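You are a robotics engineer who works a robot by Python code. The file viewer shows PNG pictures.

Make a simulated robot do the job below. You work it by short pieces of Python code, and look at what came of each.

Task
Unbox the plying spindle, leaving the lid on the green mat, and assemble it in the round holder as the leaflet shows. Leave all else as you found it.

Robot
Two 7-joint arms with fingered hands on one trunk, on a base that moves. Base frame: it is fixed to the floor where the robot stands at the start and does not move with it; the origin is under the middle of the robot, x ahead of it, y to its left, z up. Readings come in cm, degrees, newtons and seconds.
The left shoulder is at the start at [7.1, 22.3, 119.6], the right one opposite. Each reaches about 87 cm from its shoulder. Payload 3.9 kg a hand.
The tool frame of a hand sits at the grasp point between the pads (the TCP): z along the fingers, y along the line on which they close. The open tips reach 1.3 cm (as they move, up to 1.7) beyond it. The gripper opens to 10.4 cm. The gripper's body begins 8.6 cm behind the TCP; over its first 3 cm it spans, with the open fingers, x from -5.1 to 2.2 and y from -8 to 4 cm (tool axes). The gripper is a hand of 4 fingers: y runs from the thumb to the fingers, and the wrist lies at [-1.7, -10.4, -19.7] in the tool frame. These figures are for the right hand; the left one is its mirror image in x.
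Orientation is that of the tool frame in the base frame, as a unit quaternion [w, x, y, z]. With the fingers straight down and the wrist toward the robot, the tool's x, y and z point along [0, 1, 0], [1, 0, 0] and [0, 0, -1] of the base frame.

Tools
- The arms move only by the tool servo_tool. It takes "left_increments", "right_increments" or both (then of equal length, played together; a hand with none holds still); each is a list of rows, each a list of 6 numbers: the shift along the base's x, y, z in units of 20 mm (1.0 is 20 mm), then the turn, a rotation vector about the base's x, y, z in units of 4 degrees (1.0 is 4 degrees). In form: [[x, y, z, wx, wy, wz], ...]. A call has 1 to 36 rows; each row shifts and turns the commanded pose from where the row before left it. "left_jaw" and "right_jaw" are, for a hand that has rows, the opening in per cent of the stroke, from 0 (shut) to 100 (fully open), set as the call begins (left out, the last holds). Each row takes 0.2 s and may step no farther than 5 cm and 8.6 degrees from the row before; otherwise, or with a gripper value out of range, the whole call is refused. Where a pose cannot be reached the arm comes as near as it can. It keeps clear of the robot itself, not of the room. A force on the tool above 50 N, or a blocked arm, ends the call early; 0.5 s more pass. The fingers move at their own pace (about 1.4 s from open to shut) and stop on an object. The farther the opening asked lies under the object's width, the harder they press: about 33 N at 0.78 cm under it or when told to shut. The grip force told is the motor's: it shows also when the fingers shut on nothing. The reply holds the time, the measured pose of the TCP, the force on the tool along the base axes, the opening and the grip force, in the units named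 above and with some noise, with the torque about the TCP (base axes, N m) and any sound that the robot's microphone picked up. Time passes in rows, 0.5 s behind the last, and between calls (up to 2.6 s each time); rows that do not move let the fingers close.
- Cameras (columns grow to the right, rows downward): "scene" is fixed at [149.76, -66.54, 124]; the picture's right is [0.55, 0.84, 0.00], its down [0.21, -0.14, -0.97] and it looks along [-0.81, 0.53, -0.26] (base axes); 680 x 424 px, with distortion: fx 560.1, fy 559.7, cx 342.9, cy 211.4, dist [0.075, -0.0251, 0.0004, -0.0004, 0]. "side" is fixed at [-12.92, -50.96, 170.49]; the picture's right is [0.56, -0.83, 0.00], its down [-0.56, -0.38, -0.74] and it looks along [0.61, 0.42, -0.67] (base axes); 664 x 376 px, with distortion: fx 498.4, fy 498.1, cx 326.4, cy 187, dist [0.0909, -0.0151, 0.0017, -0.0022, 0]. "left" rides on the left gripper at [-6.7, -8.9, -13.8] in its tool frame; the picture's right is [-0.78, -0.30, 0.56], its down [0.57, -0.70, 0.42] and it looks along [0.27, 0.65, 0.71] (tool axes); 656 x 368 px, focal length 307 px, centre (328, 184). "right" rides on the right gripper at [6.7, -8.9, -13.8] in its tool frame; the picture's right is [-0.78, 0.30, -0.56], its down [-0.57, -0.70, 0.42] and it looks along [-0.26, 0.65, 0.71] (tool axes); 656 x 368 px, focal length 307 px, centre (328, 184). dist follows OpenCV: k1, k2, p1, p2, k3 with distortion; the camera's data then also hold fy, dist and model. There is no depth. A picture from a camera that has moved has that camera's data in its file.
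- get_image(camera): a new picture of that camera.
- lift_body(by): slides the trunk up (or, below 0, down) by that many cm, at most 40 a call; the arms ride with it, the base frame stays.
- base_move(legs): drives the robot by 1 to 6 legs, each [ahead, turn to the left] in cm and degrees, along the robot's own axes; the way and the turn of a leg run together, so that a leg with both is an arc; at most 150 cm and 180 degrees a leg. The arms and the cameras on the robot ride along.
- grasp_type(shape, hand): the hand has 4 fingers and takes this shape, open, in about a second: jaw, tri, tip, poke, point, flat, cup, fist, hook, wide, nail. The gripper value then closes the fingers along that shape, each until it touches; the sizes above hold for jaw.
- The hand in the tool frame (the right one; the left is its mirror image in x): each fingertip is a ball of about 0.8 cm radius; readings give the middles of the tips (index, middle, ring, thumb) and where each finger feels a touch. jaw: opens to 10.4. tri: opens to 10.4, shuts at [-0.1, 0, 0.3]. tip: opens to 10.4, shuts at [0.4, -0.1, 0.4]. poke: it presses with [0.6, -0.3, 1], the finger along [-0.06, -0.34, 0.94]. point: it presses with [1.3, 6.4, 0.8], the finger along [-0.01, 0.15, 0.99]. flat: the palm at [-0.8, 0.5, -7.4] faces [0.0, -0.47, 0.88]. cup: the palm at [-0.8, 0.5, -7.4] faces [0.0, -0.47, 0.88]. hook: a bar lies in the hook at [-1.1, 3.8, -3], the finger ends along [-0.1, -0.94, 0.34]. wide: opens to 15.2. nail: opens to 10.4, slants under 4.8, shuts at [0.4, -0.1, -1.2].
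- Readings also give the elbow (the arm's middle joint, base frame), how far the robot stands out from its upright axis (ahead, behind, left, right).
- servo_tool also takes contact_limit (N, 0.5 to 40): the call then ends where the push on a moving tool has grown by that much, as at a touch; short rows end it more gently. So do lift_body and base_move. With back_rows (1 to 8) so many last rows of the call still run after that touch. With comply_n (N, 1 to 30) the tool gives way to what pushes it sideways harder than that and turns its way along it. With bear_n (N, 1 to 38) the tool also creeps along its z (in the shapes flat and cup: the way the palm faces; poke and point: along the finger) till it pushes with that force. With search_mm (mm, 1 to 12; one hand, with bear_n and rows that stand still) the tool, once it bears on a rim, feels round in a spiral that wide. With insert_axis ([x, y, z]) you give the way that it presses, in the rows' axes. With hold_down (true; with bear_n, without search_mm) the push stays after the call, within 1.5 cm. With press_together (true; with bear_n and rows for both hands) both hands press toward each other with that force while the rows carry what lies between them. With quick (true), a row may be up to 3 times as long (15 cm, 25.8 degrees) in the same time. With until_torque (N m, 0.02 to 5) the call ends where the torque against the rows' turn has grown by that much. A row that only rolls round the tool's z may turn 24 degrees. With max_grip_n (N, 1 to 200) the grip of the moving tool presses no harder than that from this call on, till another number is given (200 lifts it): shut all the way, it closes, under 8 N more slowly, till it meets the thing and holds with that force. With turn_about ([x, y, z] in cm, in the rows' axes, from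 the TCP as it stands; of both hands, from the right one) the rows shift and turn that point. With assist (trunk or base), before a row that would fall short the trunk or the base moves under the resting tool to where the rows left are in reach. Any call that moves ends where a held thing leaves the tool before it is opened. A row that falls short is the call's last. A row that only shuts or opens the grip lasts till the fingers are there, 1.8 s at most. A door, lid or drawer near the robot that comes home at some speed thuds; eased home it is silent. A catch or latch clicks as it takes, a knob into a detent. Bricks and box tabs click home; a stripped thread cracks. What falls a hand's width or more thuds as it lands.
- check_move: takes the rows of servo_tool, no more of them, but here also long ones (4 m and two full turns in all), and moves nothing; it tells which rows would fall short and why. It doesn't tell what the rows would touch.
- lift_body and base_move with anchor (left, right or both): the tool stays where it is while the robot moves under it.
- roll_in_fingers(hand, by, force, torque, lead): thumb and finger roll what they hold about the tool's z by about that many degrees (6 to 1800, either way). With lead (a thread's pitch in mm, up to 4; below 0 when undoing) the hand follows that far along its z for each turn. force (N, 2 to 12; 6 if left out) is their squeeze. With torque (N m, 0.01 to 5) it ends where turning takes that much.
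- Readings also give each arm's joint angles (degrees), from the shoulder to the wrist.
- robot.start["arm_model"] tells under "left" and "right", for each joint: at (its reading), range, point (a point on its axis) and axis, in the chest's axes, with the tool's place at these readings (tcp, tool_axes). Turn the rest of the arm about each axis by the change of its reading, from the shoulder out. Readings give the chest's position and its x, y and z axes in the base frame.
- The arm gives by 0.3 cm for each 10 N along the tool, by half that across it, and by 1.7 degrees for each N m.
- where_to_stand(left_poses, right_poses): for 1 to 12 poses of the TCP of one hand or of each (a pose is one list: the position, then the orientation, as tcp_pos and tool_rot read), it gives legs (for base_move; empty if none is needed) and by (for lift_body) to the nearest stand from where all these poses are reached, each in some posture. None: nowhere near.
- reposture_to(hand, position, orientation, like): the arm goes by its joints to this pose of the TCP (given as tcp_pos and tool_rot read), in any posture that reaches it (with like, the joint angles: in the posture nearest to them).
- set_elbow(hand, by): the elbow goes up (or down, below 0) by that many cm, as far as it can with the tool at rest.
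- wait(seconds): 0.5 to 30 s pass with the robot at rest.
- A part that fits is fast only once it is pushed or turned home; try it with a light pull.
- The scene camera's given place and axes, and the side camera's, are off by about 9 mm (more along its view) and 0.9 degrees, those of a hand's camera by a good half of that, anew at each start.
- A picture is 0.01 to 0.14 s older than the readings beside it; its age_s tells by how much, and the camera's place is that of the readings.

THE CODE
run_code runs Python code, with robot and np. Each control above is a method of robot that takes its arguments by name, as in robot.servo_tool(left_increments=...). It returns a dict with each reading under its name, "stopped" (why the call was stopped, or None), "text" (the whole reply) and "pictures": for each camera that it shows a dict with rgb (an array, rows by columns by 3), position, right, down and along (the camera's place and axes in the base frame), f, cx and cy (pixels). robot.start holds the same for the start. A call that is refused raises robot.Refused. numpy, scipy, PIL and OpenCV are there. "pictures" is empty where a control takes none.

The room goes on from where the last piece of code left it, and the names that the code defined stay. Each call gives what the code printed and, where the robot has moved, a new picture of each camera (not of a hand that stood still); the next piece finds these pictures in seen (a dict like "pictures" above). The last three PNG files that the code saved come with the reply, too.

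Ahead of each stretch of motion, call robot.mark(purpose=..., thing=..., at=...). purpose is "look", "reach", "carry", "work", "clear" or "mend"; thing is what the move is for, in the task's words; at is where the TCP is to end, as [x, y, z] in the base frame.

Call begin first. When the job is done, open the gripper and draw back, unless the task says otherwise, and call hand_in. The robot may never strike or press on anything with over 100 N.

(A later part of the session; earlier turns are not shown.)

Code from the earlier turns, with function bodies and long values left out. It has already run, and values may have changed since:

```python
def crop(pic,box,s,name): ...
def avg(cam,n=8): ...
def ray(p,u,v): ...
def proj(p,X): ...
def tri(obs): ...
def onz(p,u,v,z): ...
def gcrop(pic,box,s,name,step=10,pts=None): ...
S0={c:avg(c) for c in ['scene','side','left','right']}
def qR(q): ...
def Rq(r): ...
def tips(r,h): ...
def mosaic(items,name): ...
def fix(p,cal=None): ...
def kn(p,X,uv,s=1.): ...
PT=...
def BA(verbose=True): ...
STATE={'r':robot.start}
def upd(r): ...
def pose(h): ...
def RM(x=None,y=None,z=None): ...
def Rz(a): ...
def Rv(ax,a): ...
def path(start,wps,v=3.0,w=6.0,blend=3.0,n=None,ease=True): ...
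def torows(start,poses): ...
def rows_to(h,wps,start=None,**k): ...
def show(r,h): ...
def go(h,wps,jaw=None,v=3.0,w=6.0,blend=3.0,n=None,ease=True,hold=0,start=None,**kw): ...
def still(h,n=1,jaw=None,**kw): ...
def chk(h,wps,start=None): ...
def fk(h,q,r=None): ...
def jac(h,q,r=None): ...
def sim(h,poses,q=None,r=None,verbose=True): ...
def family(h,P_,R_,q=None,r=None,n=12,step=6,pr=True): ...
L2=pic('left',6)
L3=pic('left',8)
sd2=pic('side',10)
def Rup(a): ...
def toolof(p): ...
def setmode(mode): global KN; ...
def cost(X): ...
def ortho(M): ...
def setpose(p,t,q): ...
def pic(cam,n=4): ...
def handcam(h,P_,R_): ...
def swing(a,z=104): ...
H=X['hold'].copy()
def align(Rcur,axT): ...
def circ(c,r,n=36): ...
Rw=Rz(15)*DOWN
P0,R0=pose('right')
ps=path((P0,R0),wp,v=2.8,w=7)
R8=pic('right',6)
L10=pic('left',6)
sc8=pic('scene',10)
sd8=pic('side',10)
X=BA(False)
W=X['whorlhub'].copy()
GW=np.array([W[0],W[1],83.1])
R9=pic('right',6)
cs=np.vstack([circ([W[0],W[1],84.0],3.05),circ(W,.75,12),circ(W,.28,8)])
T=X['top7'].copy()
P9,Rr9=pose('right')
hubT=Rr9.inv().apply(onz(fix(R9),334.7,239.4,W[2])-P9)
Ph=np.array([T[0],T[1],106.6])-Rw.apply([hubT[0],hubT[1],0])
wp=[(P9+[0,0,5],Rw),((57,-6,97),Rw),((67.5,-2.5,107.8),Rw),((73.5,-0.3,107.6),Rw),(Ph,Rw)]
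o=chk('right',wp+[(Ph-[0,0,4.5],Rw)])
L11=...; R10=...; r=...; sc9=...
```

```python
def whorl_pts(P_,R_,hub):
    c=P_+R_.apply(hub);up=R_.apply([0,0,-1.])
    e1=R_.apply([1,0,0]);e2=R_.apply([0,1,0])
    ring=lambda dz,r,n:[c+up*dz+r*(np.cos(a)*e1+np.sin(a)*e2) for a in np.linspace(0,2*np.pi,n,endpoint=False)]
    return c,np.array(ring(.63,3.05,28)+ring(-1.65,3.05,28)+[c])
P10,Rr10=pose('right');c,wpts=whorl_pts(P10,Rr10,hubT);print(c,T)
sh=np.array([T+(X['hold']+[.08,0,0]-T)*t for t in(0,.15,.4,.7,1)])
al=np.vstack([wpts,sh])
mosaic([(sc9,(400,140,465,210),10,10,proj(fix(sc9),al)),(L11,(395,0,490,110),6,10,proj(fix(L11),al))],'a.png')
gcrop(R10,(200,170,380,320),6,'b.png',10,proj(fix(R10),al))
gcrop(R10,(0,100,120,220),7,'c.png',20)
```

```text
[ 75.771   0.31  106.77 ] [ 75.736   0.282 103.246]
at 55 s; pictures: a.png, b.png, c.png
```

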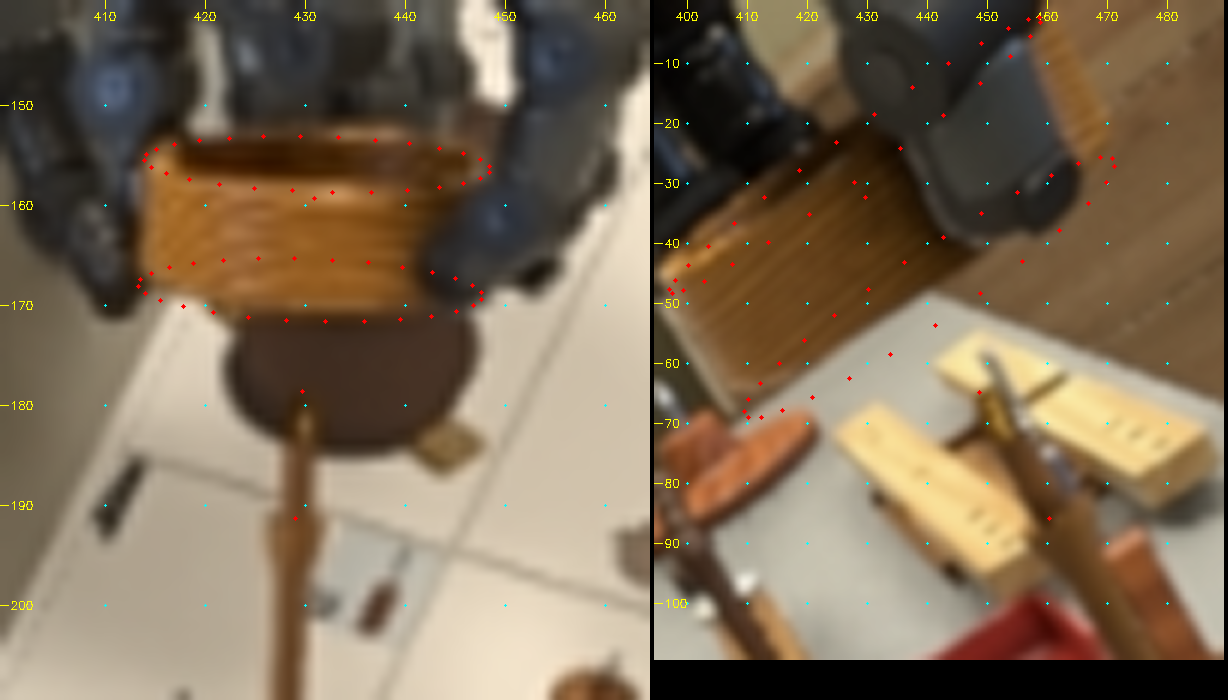

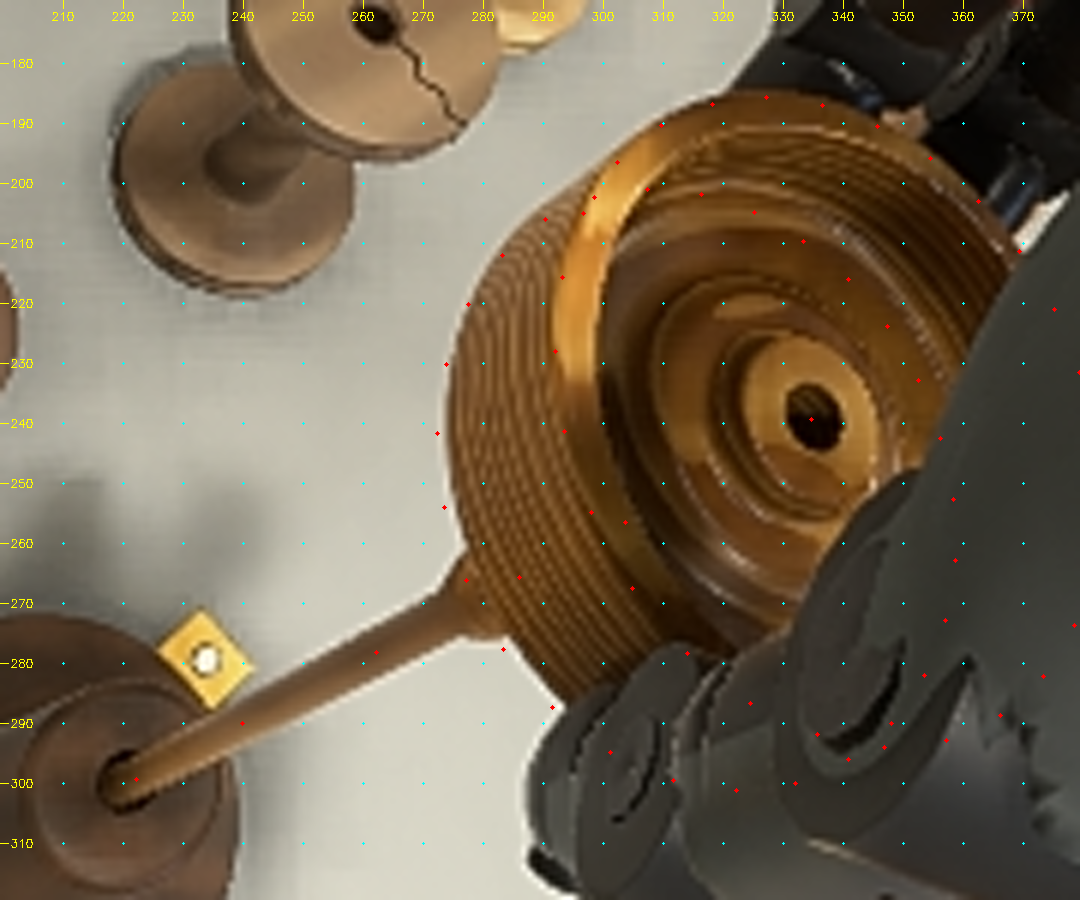

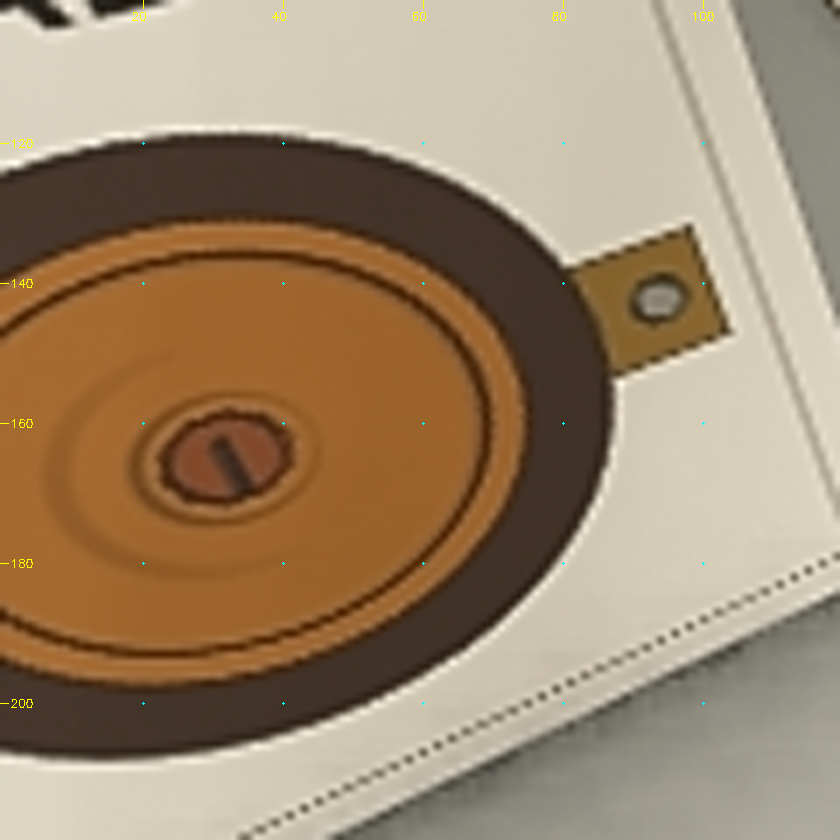

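```python
robot.mark(purpose='work',thing='whorl',at=[75.4,0.5,102.3])
rows=[[-0.02,0,-0.3,0,0,0]]*2+[[0,0,-0.15,0,0,0]]*6
r=upd(robot.servo_tool(right_increments=rows,contact_limit=2.5));show(r,'right');print(r['right_fingertips'])
R11=pic('right',6);L12=pic('left',6);sc10=pic('scene',10)
P11,Rr11=pose('right');c,wpts=whorl_pts(P11,Rr11,hubT);print(c,T)
al=np.vstack([wpts,sh])
mosaic([(sc10,(400,150,465,220),9,10,proj(fix(sc10),al)),(L12,(395,10,500,120),5.5,10,proj(fix(L12),al))],'a.png')
gcrop(R11,(210,170,380,320),5,'b.png',10,proj(fix(R11),al))
```

```text
t 57.4 stopped: None {'tcp_pos': [75.75, 0.41, 103.52], 'tool_rot': [0.0, 0.61, 0.793, 0.0], 'wrist_force': [0.1, 0.2, -0.3], 'ft_torque': [-0.03, -0.01, -0.01], 'grip_width': 5.33, 'finger_force': 21.7, 'joint angles': [70.6, 11.8, -34.2, 57.0, 33.2, -75.3, 27.2], 'elbow': [36.85, -19.63, 112.9]}
  extra {'right_touch': [[0.74, 2.8, 0.43], [-0.97, 2.95, 0.42], None, [0.05, -3.17, 0.27]], "right joints allow a turn about the tool's z of": [50.0, -40.0], 'stops so far': 1}
[[0.97, 3.42, 0.36], [-1.19, 3.45, 0.39], [-3.04, -0.54, -6.36], [0.04, -3.8, 0.26]]
[ 75.69   0.31 103.76] [ 75.736   0.282 103.246]
at 57 s; pictures: scene, right, side, a.png, b.png
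```

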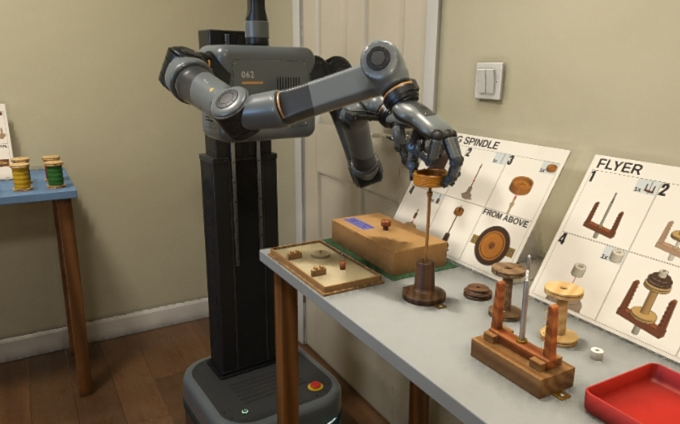

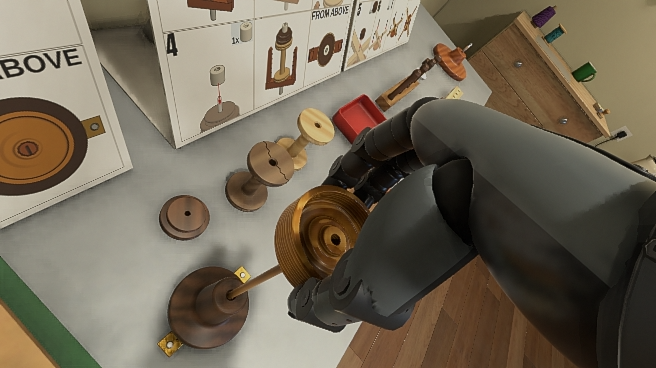

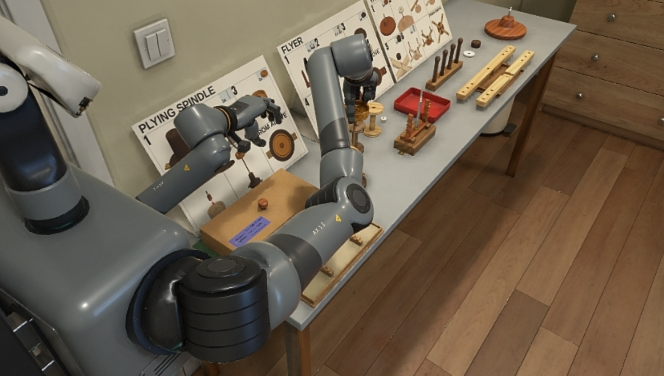

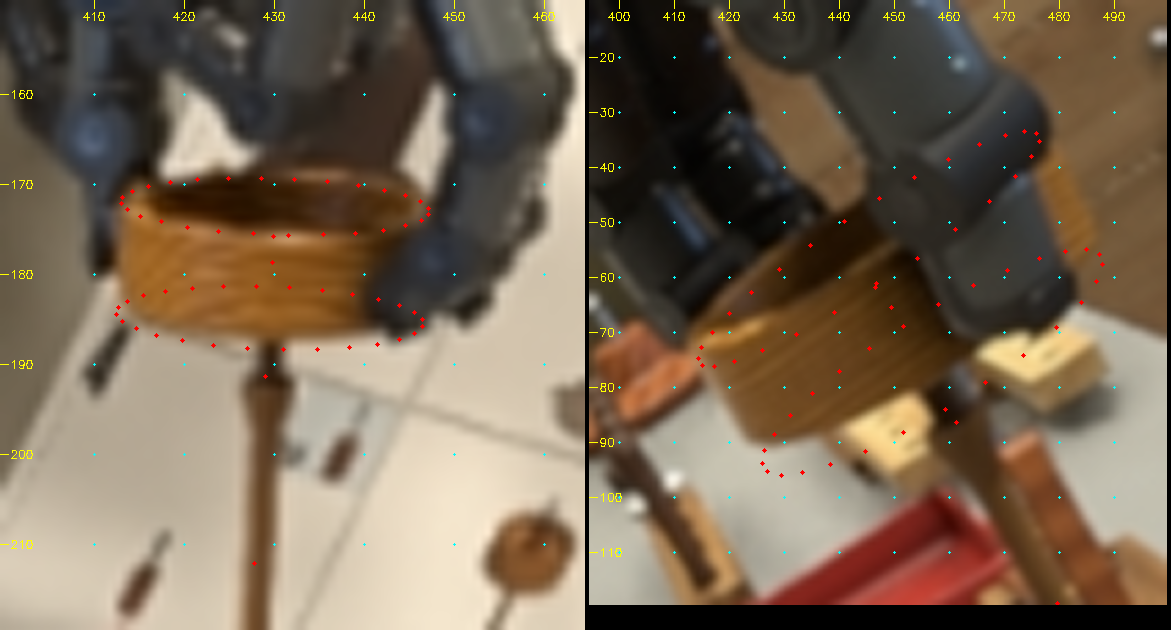

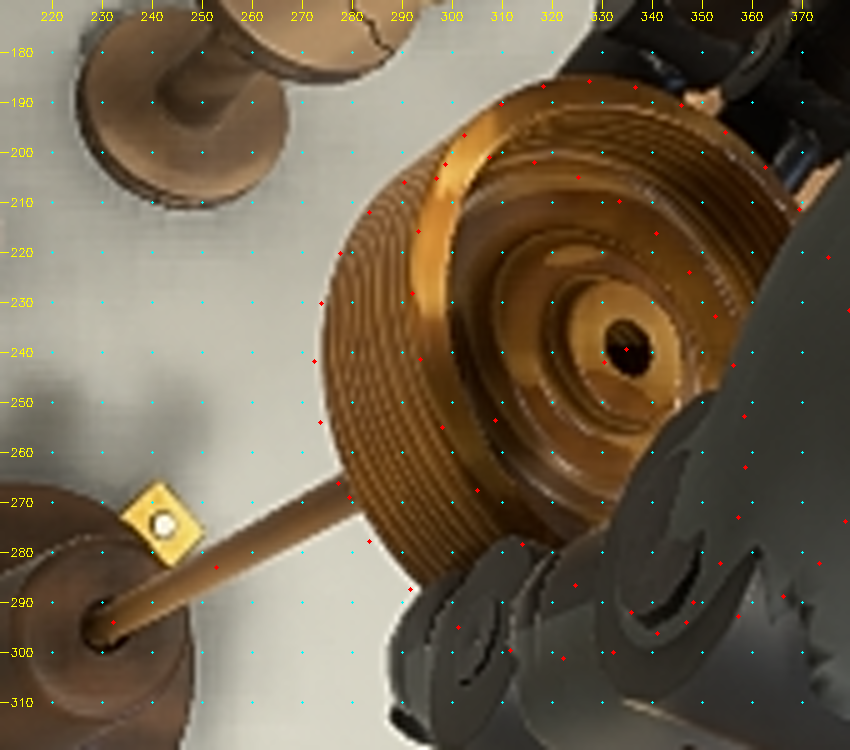

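```python
rows=[[-0.1,0.025,-0.08,0,0,0]]*2+[[0,0,-0.08,0,0,0]]*12
r=upd(robot.servo_tool(right_increments=rows,contact_limit=12));show(r,'right');print(r['right_fingertips'])
R12=pic('right',6);L13=pic('left',6);sc11=pic('scene',10)
P12,Rr12=pose('right');c,wpts=whorl_pts(P12,Rr12,hubT);print(c,T)
al=np.vstack([wpts,sh])
mosaic([(sc11,(400,150,465,220),9,10,proj(fix(sc11),al)),(L13,(395,10,500,120),5.5,10,proj(fix(L13),al))],'a.png')
gcrop(R12,(210,170,380,320),5,'b.png',10,proj(fix(R12),al))
```

```text
t 60.4 stopped: None {'tcp_pos': [75.28, 0.65, 102.07], 'tool_rot': [0.0, 0.609, 0.793, 0.001], 'wrist_force': [0.0, 0.2, 8.5], 'ft_torque': [-0.02, 0.0, -0.04], 'grip_width': 5.33, 'finger_force': 21.9, 'joint angles': [68.4, 11.5, -34.8, 58.5, 31.8, -74.2, 27.9], 'elbow': [36.27, -20.05, 111.72]}
  extra {'right_touch': [[0.82, 2.87, 0.46], [-0.99, 2.85, 0.24], None, [0.07, -3.13, 0.26]], "right joints allow a turn about the tool's z of": [50.0, -40.0], 'stops so far': 1}
[[1.0, 3.36, 0.43], [-1.17, 3.39, 0.27], [-3.0, -0.38, -6.43], [0.04, -3.8, 0.26]]
[ 75.22   0.55 102.31] [ 75.736   0.282 103.246]
at 60 s; pictures: scene, right, side, a.png, b.png
```

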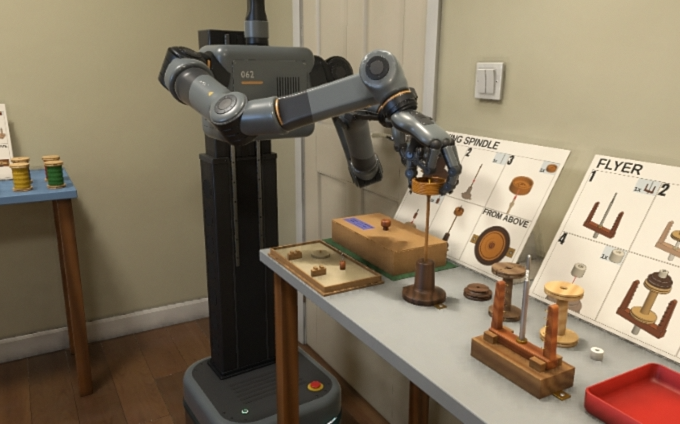

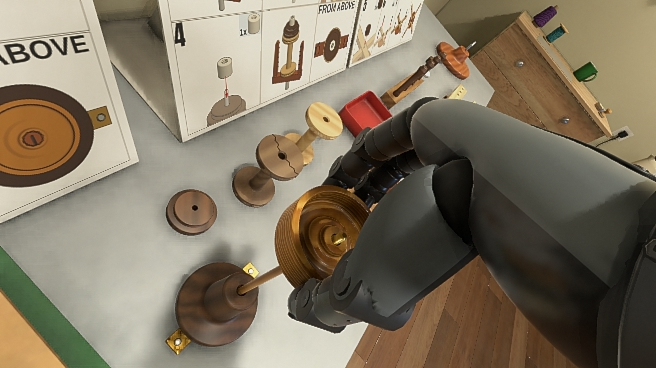

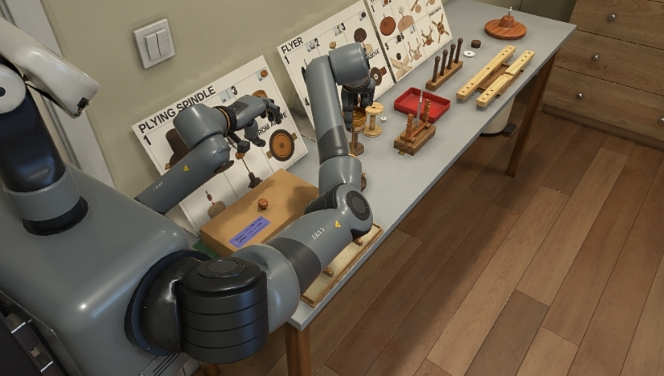

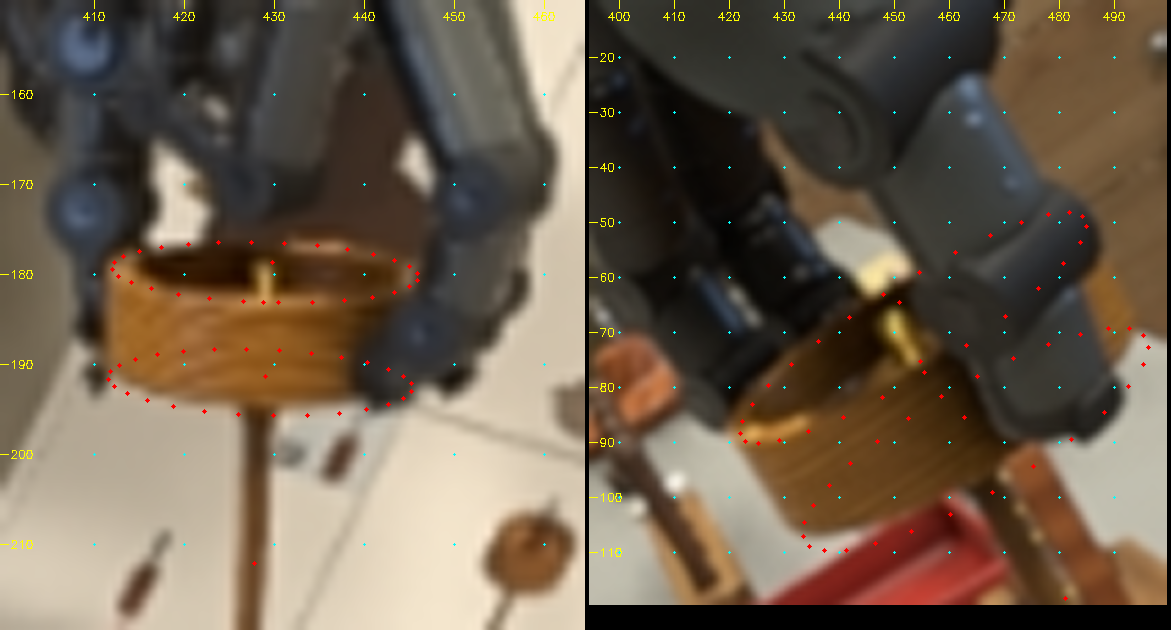

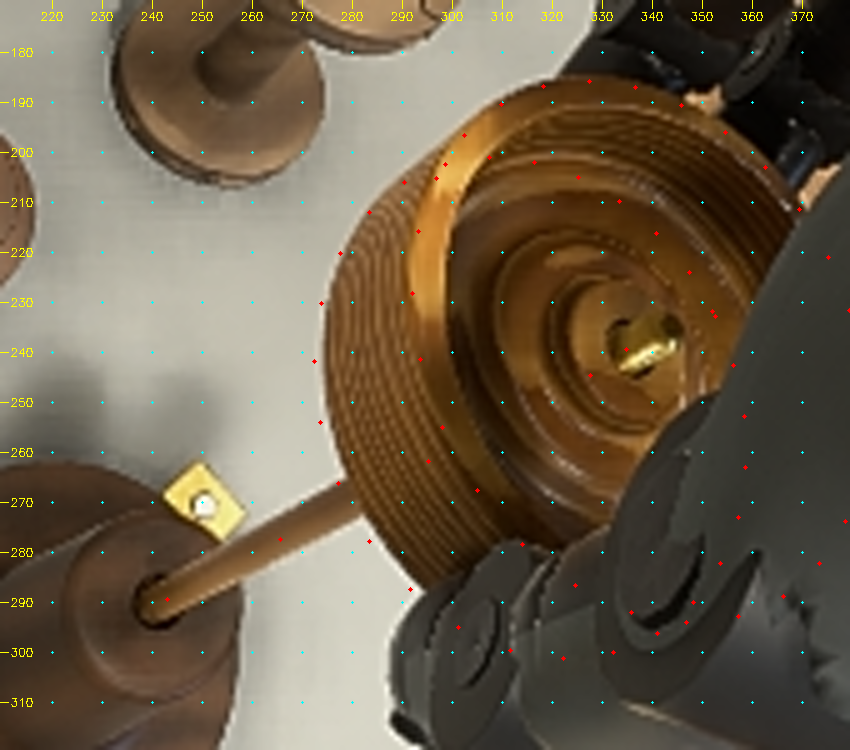

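```python
rows=[[0,0,-0.06,0,0,0]]*6+[[0]*6]*2
r=upd(robot.servo_tool(right_increments=rows,contact_limit=10));show(r,'right');print(r['right_fingertips'])
R13=pic('right',6);L14=pic('left',6);sc12=pic('scene',10)
mosaic([(R12,(310,215,360,265),9,10),(R13,(310,215,360,265),9,10)],'a.png')
mosaic([(sc11,(405,165,455,210),10,10),(sc12,(405,165,455,210),10,10)],'b.png')
```

```text
t 62.2 stopped: None {'tcp_pos': [75.27, 0.79, 100.62], 'tool_rot': [0.002, 0.609, 0.793, -0.002], 'wrist_force': [-3.0, 1.2, -2.4], 'ft_torque': [-0.21, -0.17, 0.0], 'grip_width': 3.95, 'finger_force': 21.7, 'joint angles': [67.2, 11.3, -35.4, 58.5, 31.1, -73.4, 28.1], 'elbow': [36.3, -20.32, 110.96]}
  extra {'left_mean force': [-0.4, 0.13, -0.1], 'right_mean force': [-3.31, 1.5, -0.82], 'right_touch': [[0.85, 3.01, -1.2], [-1.07, 3.16, -0.82], [-3.1, 1.73, -2.88], [0.0, -2.88, -1.28]], "right joints allow a turn about the tool's z of": [50.0, -40.0], 'stops so far': 1}
[[0.93, 2.61, 0.38], [-1.04, 2.41, 0.14], [-2.97, -0.44, -6.52], [0.07, -2.78, 0.17]]
at 62 s; pictures: scene, right, side, a.png, b.png
```

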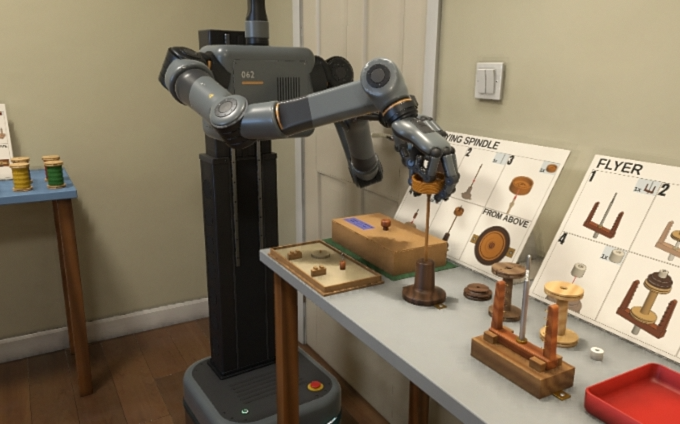

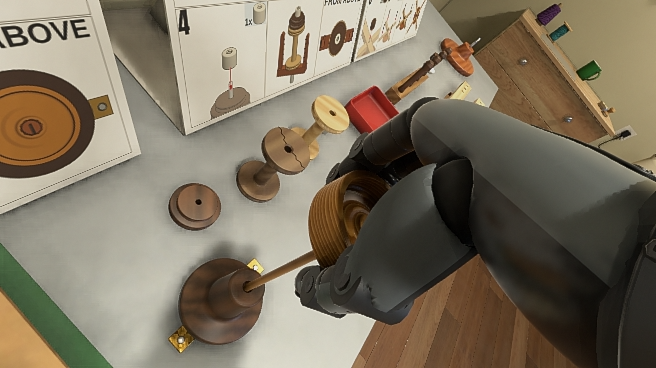

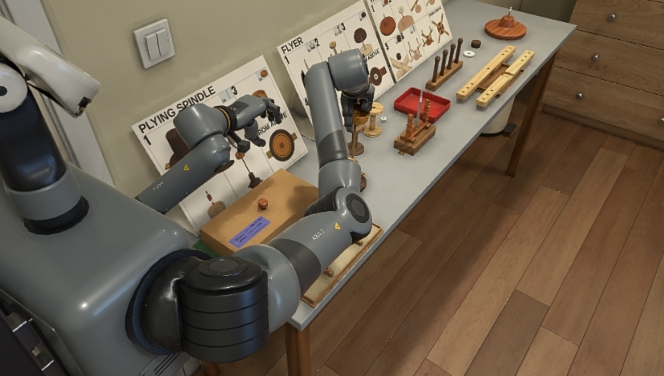

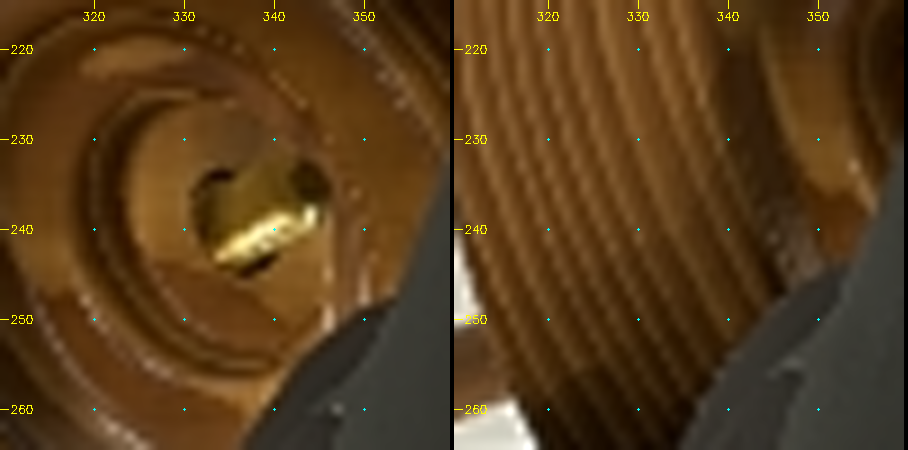

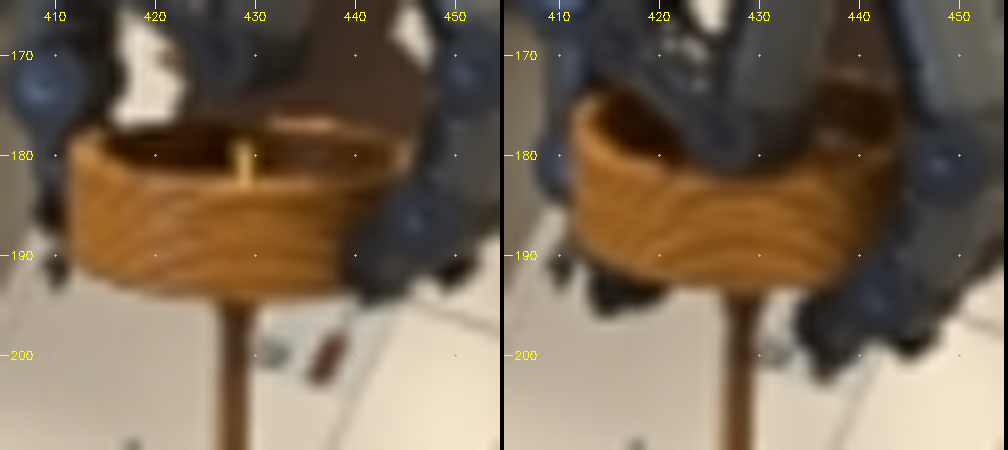

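```python
robot.mark(purpose='mend',thing='whorl',at=[75.27,0.79,100.62])
r=still('right',4,jaw=72);print(r['right_fingertips'])
R14=pic('right',6);L15=pic('left',6);sc13=pic('scene',10)
mosaic([(R14,(220,160,400,320),4,10),(L15,(395,10,530,200),3.5,10)],'a.png')
mosaic([(sc11,(405,165,455,270),8,10),(sc13,(405,165,455,270),8,10)],'b.png')
```

```text
t 64.2 stopped: None {'tcp_pos': [75.45, 0.5, 100.65], 'tool_rot': [-0.001, 0.61, 0.793, 0.0], 'wrist_force': [0.2, 0.5, -0.9], 'ft_torque': [-0.03, -0.04, -0.02], 'grip_width': 7.63, 'finger_force': 0.1, 'joint angles': [67.4, 11.4, -35.2, 58.2, 31.4, -73.3, 28.0], 'elbow': [35.93, -20.18, 111.15]}
  extra {'left_mean force': [-0.01, 0.14, 0.06], 'right_mean force': [-1.0, 0.39, -0.53], "right joints allow a turn about the tool's z of": [50.0, -40.0], 'stops so far': 1}
[[1.12, 4.45, 0.41], [-1.0, 4.46, 0.36], [-2.96, -0.66, -5.39], [0.0, -4.58, 0.26]]
at 64 s; pictures: scene, right, side, a.png, b.png
```

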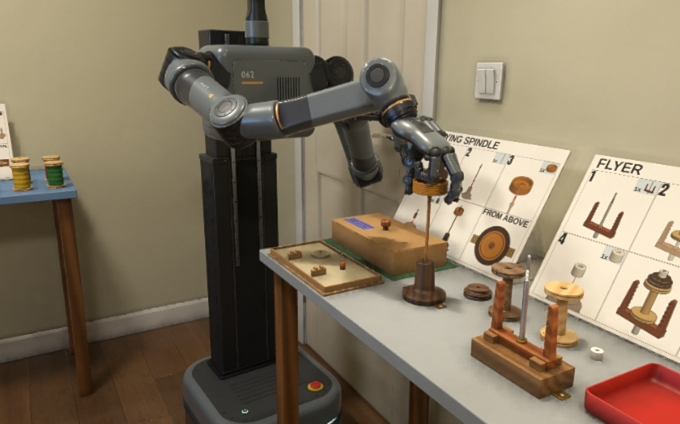

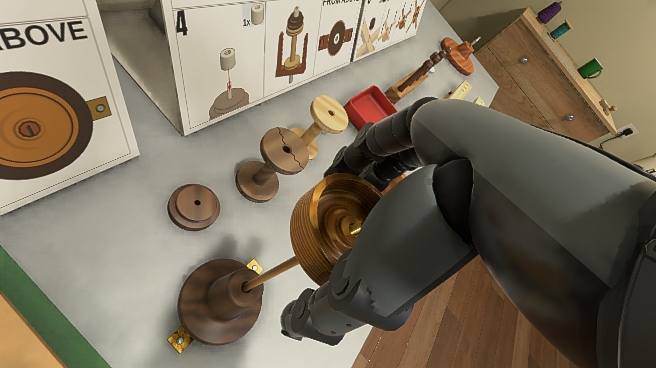

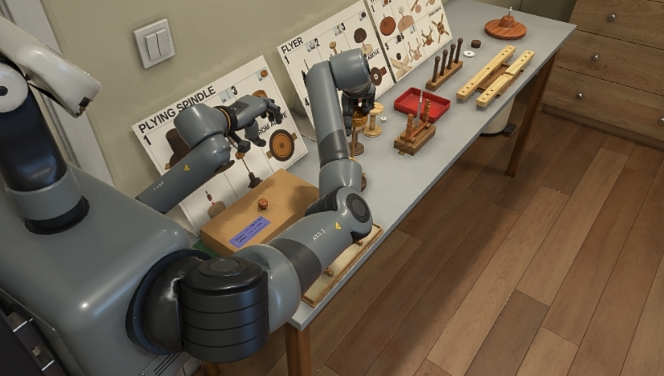

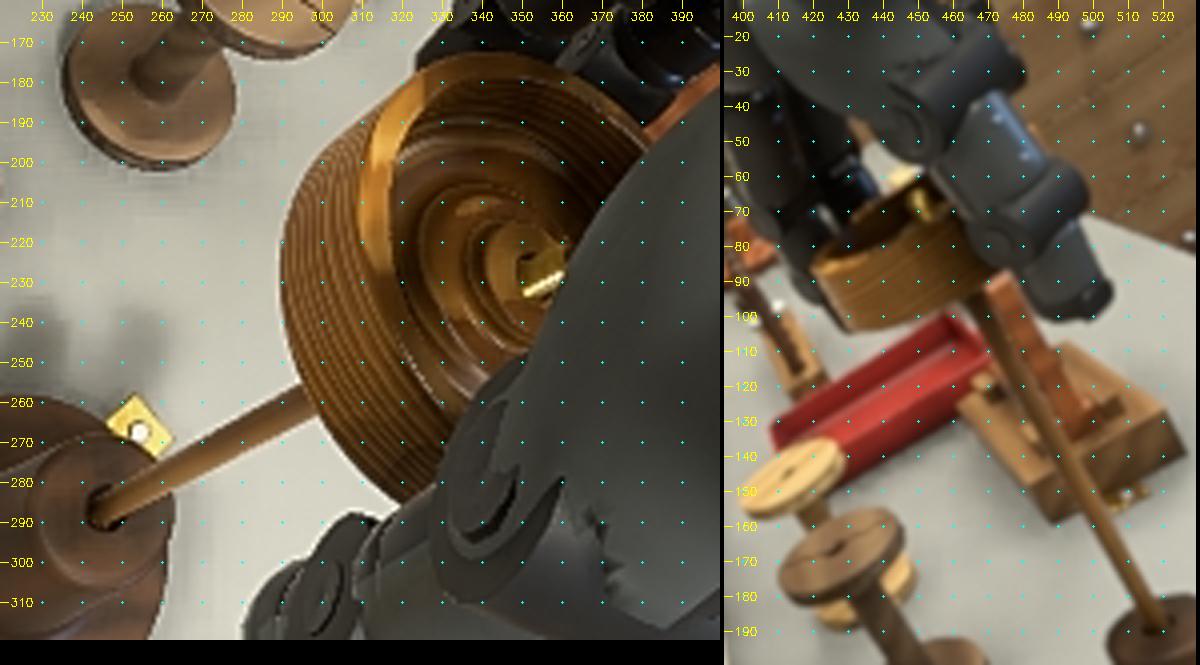

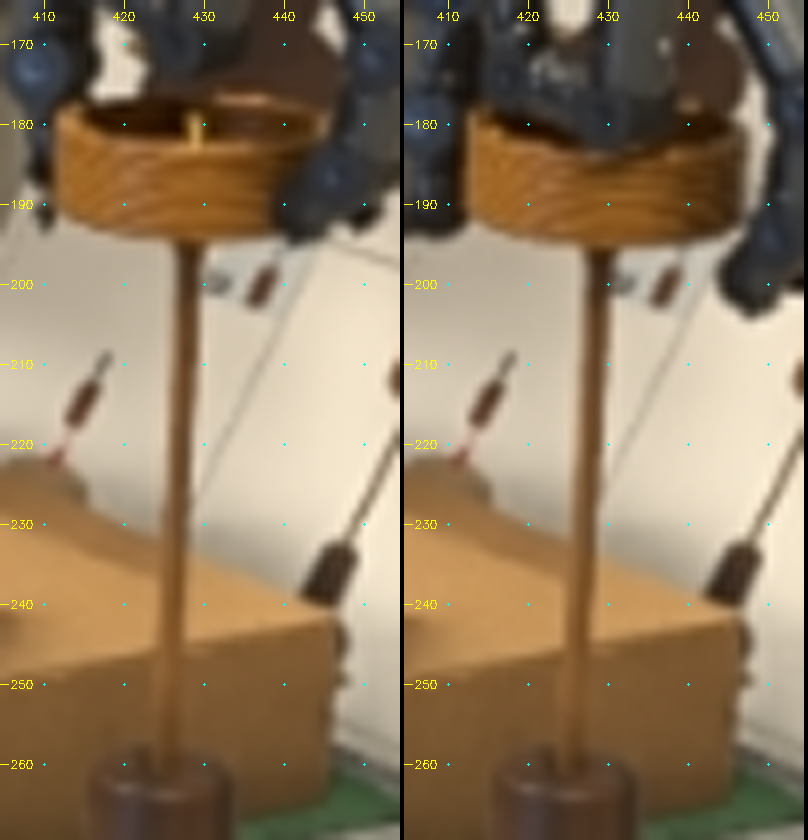

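```python
K=X['hookbase'];print(K)
cs=np.vstack([circ(K,.57,12),circ(K-[0,0,1.55],.57,12)])
mosaic([(L3,(510,25,550,85),10,10,proj(fix(L3),cs)),(L2,(515,75,550,122),12,10,proj(fix(L2),cs)),(sc13,(334,248,352,274),18,10,proj(fix(sc13),cs))],'a.png')
print('end',tri([(fix(L3),534.5,40),(fix(L2),536,88)]),'top',tri([(fix(L3),528,34),(fix(L2),531,84)]))
for nm,uv in(('end',(534.5,40)),('left',(522.5,42)),('top',(528,34))):
    print(nm,[ (onz(fix(L3),*uv,z)-K).round(2).tolist() for z in(83.8,84.0,84.2,84.4,84.6)])
mosaic([(S0['left'],(320,255,385,320),8,10),(sd2,(195,183,230,225),13,10)],'b.png')
```

```text
[56.809 -6.105 82.882]
end (array([56.62, -6.45, 84.05]), [0.02, 0.02]) top (array([56.57, -6.09, 84.91]), [0.01, 0.01])
end [[0.02, -0.5, 0.92], [-0.16, -0.39, 1.12], [-0.33, -0.27, 1.32], [-0.51, -0.15, 1.52], [-0.69, -0.04, 1.72]]
left [[0.5, -0.04, 0.92], [0.31, 0.07, 1.12], [0.13, 0.18, 1.32], [-0.05, 0.29, 1.52], [-0.23, 0.4, 1.72]]
top [[0.78, -0.63, 0.92], [0.59, -0.51, 1.12], [0.41, -0.4, 1.32], [0.22, -0.28, 1.52], [0.04, -0.16, 1.72]]
at 64 s; pictures: a.png, b.png
```

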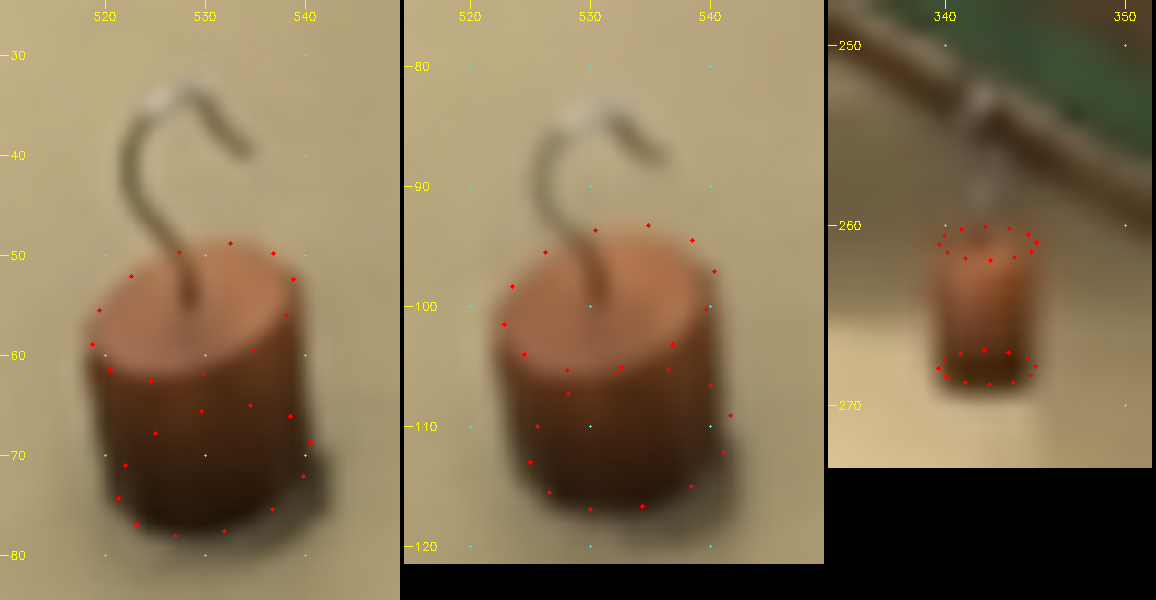

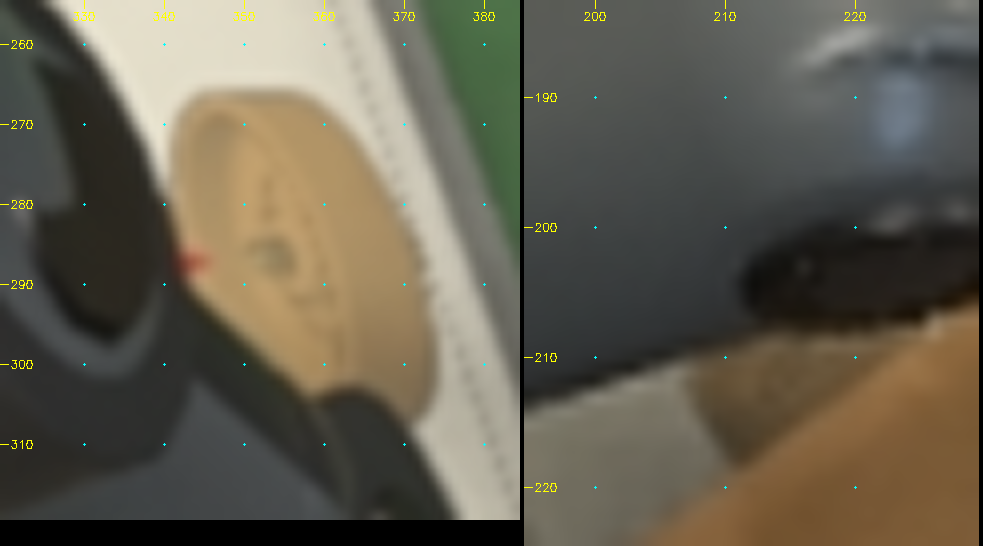

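```python
robot.mark(purpose='clear',thing='whorl',at=[75.3,0.45,106.5])
r=go('right',[((75.3,0.45,106.6),Rw)],v=2.0)
R15=pic('right',6);L16=pic('left',6);sc14=pic('scene',10);sd14=pic('side',10)
GK=np.array([K[0],K[1],82.78])-Rw.apply([-0.12,-0.15,0]);print(GK)
robot.mark(purpose='reach',thing='hook',at=GK.round(2).tolist())
r=go('right',[((67,-2.8,106.6),Rw),((58,-5.8,94),Rw),(GK+[0,0,7],Rw),(GK+[0,0,4.2],Rw)],jaw=27,v=3,blend=2.5)
print(r['right_fingertips'])
R16=pic('right',6);L17=pic('left',8);sc15=pic('scene',10);sd15=pic('side',10)
gcrop(R16,(260,180,380,300),7,'a.png',10,proj(fix(R16),cs))
mosaic([(R15,(250,200,350,310),6,10),(L17,(410,45,505,120),6,10)],'b.png')
mosaic([(sc15,(405,165,455,210),11,10),(sd15,(335,100,378,135),13,10)],'c.png')
```

```text
t 65.6 stopped: None {'tcp_pos': [75.28, 0.52, 106.55], 'tool_rot': [-0.001, 0.61, 0.793, 0.0], 'wrist_force': [0.7, 0.7, 0.8], 'ft_torque': [0.0, 0.04, 0.03], 'grip_width': 7.63, 'finger_force': 0.0, 'joint angles': [72.5, 12.2, -32.5, 58.6, 33.5, -78.8, 27.1], 'elbow': [36.95, -19.56, 113.77]}
  extra {"right joints allow a turn about the tool's z of": [50.0, -40.0], 'stops so far': 1}
[56.922 -5.951 82.78 ]
t 68.7 stopped: None {'tcp_pos': [56.88, -6.0, 87.08], 'tool_rot': [-0.001, 0.61, 0.793, -0.001], 'wrist_force': [0.6, -0.8, -0.4], 'ft_torque': [0.0, 0.03, -0.01], 'grip_width': 3.02, 'finger_force': 0.0, 'joint angles': [25.1, 26.7, -40.2, 109.4, 15.5, -78.0, 38.5], 'elbow': [22.36, -32.47, 96.49]}
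  extra {"right joints allow a turn about the tool's z of": [80.0, -210.0], 'stops so far': 1}
[[0.93, 2.26, 0.37], [-1.07, 2.16, 0.31], [-2.96, -0.66, -5.39], [0.05, -2.32, 0.22]]
at 69 s; pictures: scene, right, side, a.png, b.png, c.png
```

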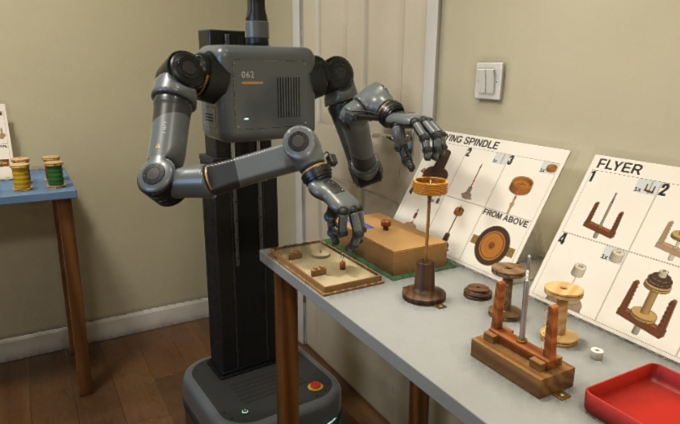

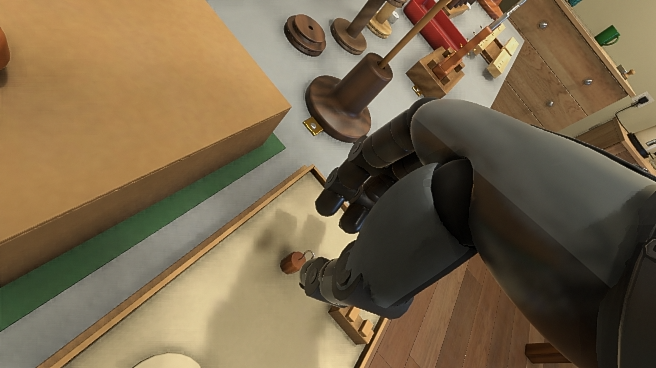

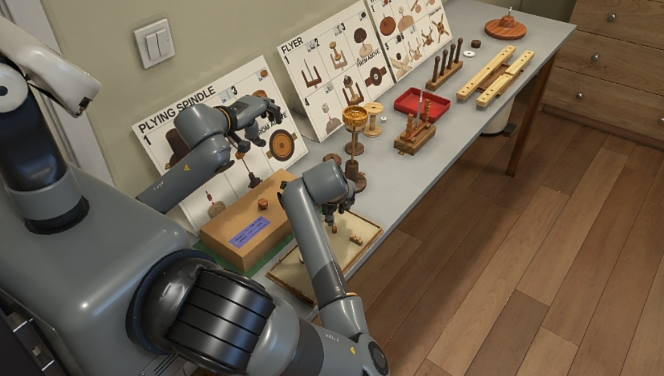

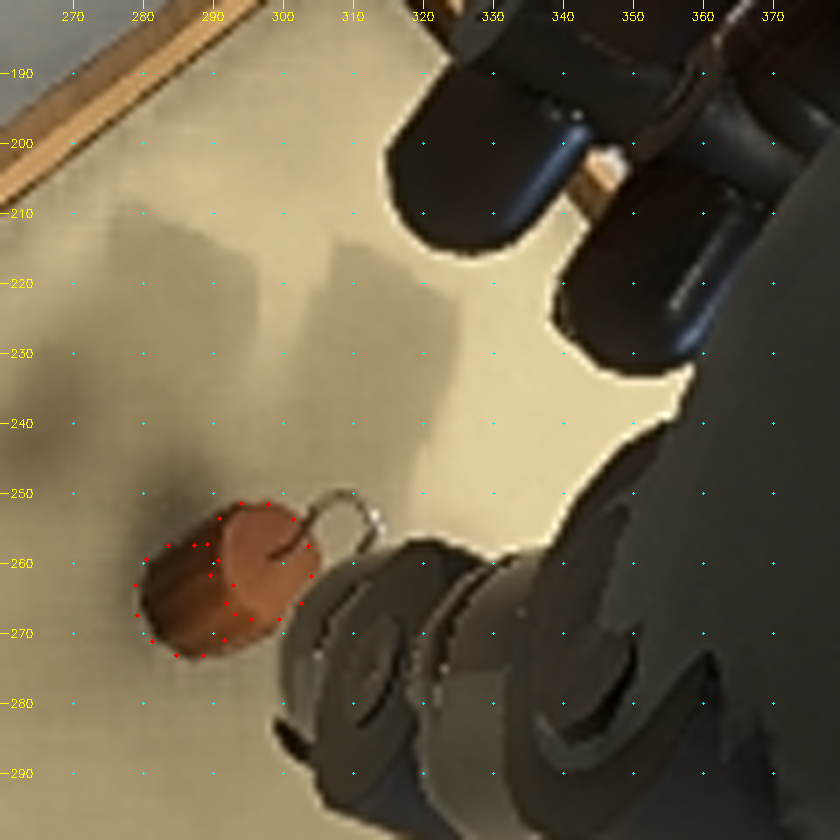

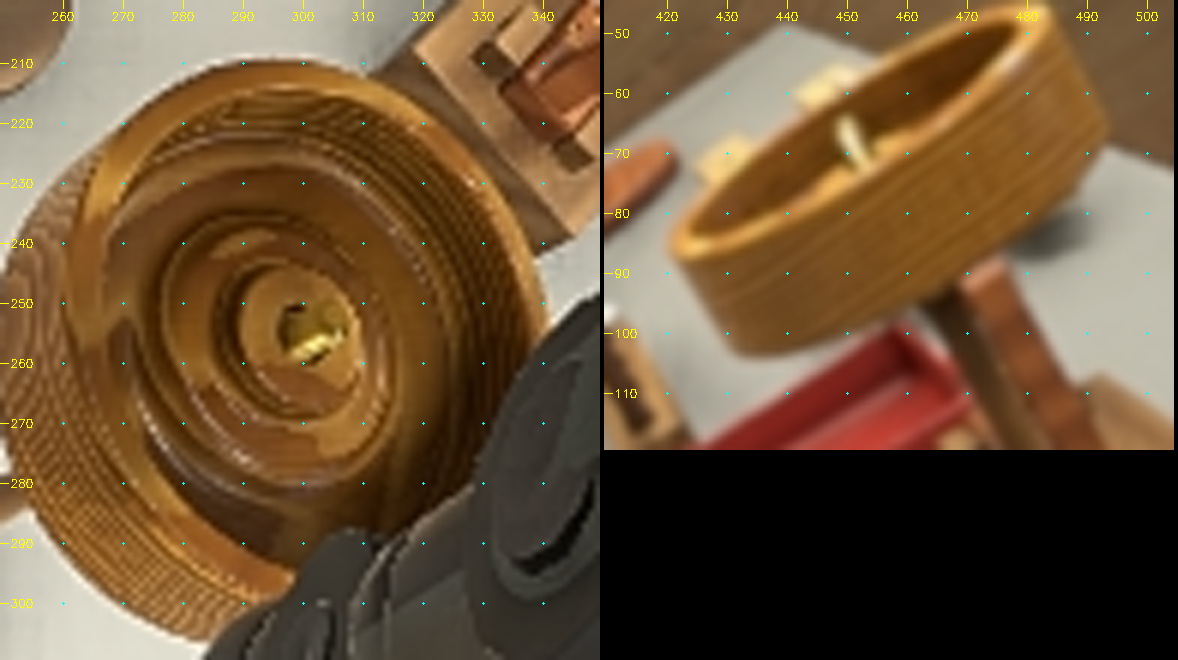

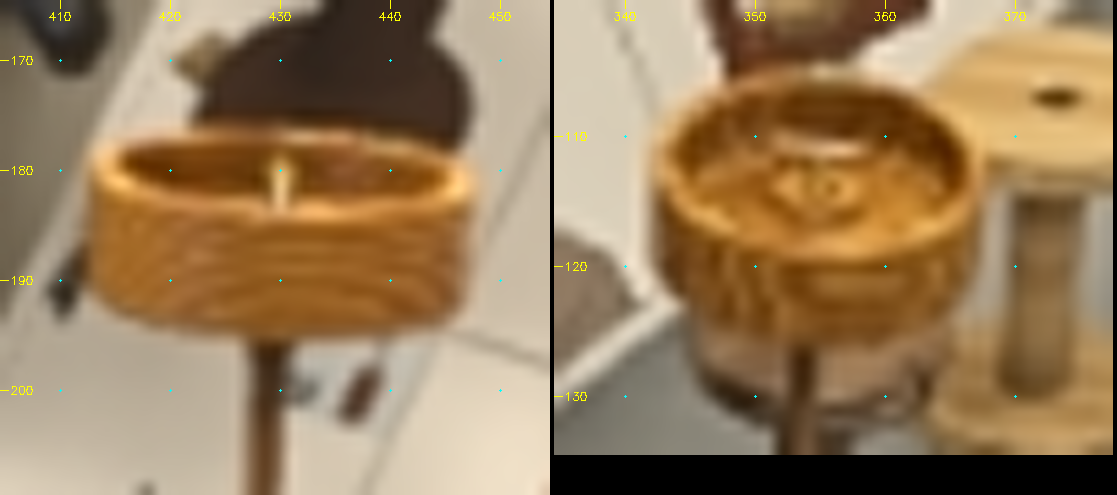

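```python
PT['hookbase'].append((R16,298.2,259.2))
X=BA(False);K=X['hookbase'].copy();print(cost(X),K)
GK=np.array([K[0],K[1],82.75])-Rw.apply([-0.1,-0.2,0]);print(GK)
r=go('right',[(GK,Rw)],v=1.5,jaw=22)
print(r['right_fingertips'])
R17=pic('right',6)
gcrop(R17,(280,185,390,295),7,'a.png',10,proj(fix(R17),cs))
```

```text
(np.float64(0.37094594472072373), np.float64(0.7507448203772987)) [56.868 -6.148 82.856]
[57.036 -6.    82.75 ]
t 70.0 stopped: None {'tcp_pos': [57.01, -5.97, 82.65], 'tool_rot': [0.003, 0.606, 0.796, -0.001], 'wrist_force': [-0.4, 0.1, 0.7], 'ft_torque': [0.01, 0.01, 0.03], 'grip_width': 2.26, 'finger_force': 0.1, 'joint angles': [22.8, 26.1, -42.6, 104.5, 12.5, -71.4, 38.4], 'elbow': [20.99, -32.18, 95.92]}
  extra {"right joints allow a turn about the tool's z of": [90.0, -210.0], 'stops so far': 1}
[[0.82, 1.98, 0.37], [-1.15, 1.94, 0.46], [-2.96, -0.66, -5.39], [-0.03, -1.98, 0.31]]
at 70 s; pictures: scene, right, side, a.png
```

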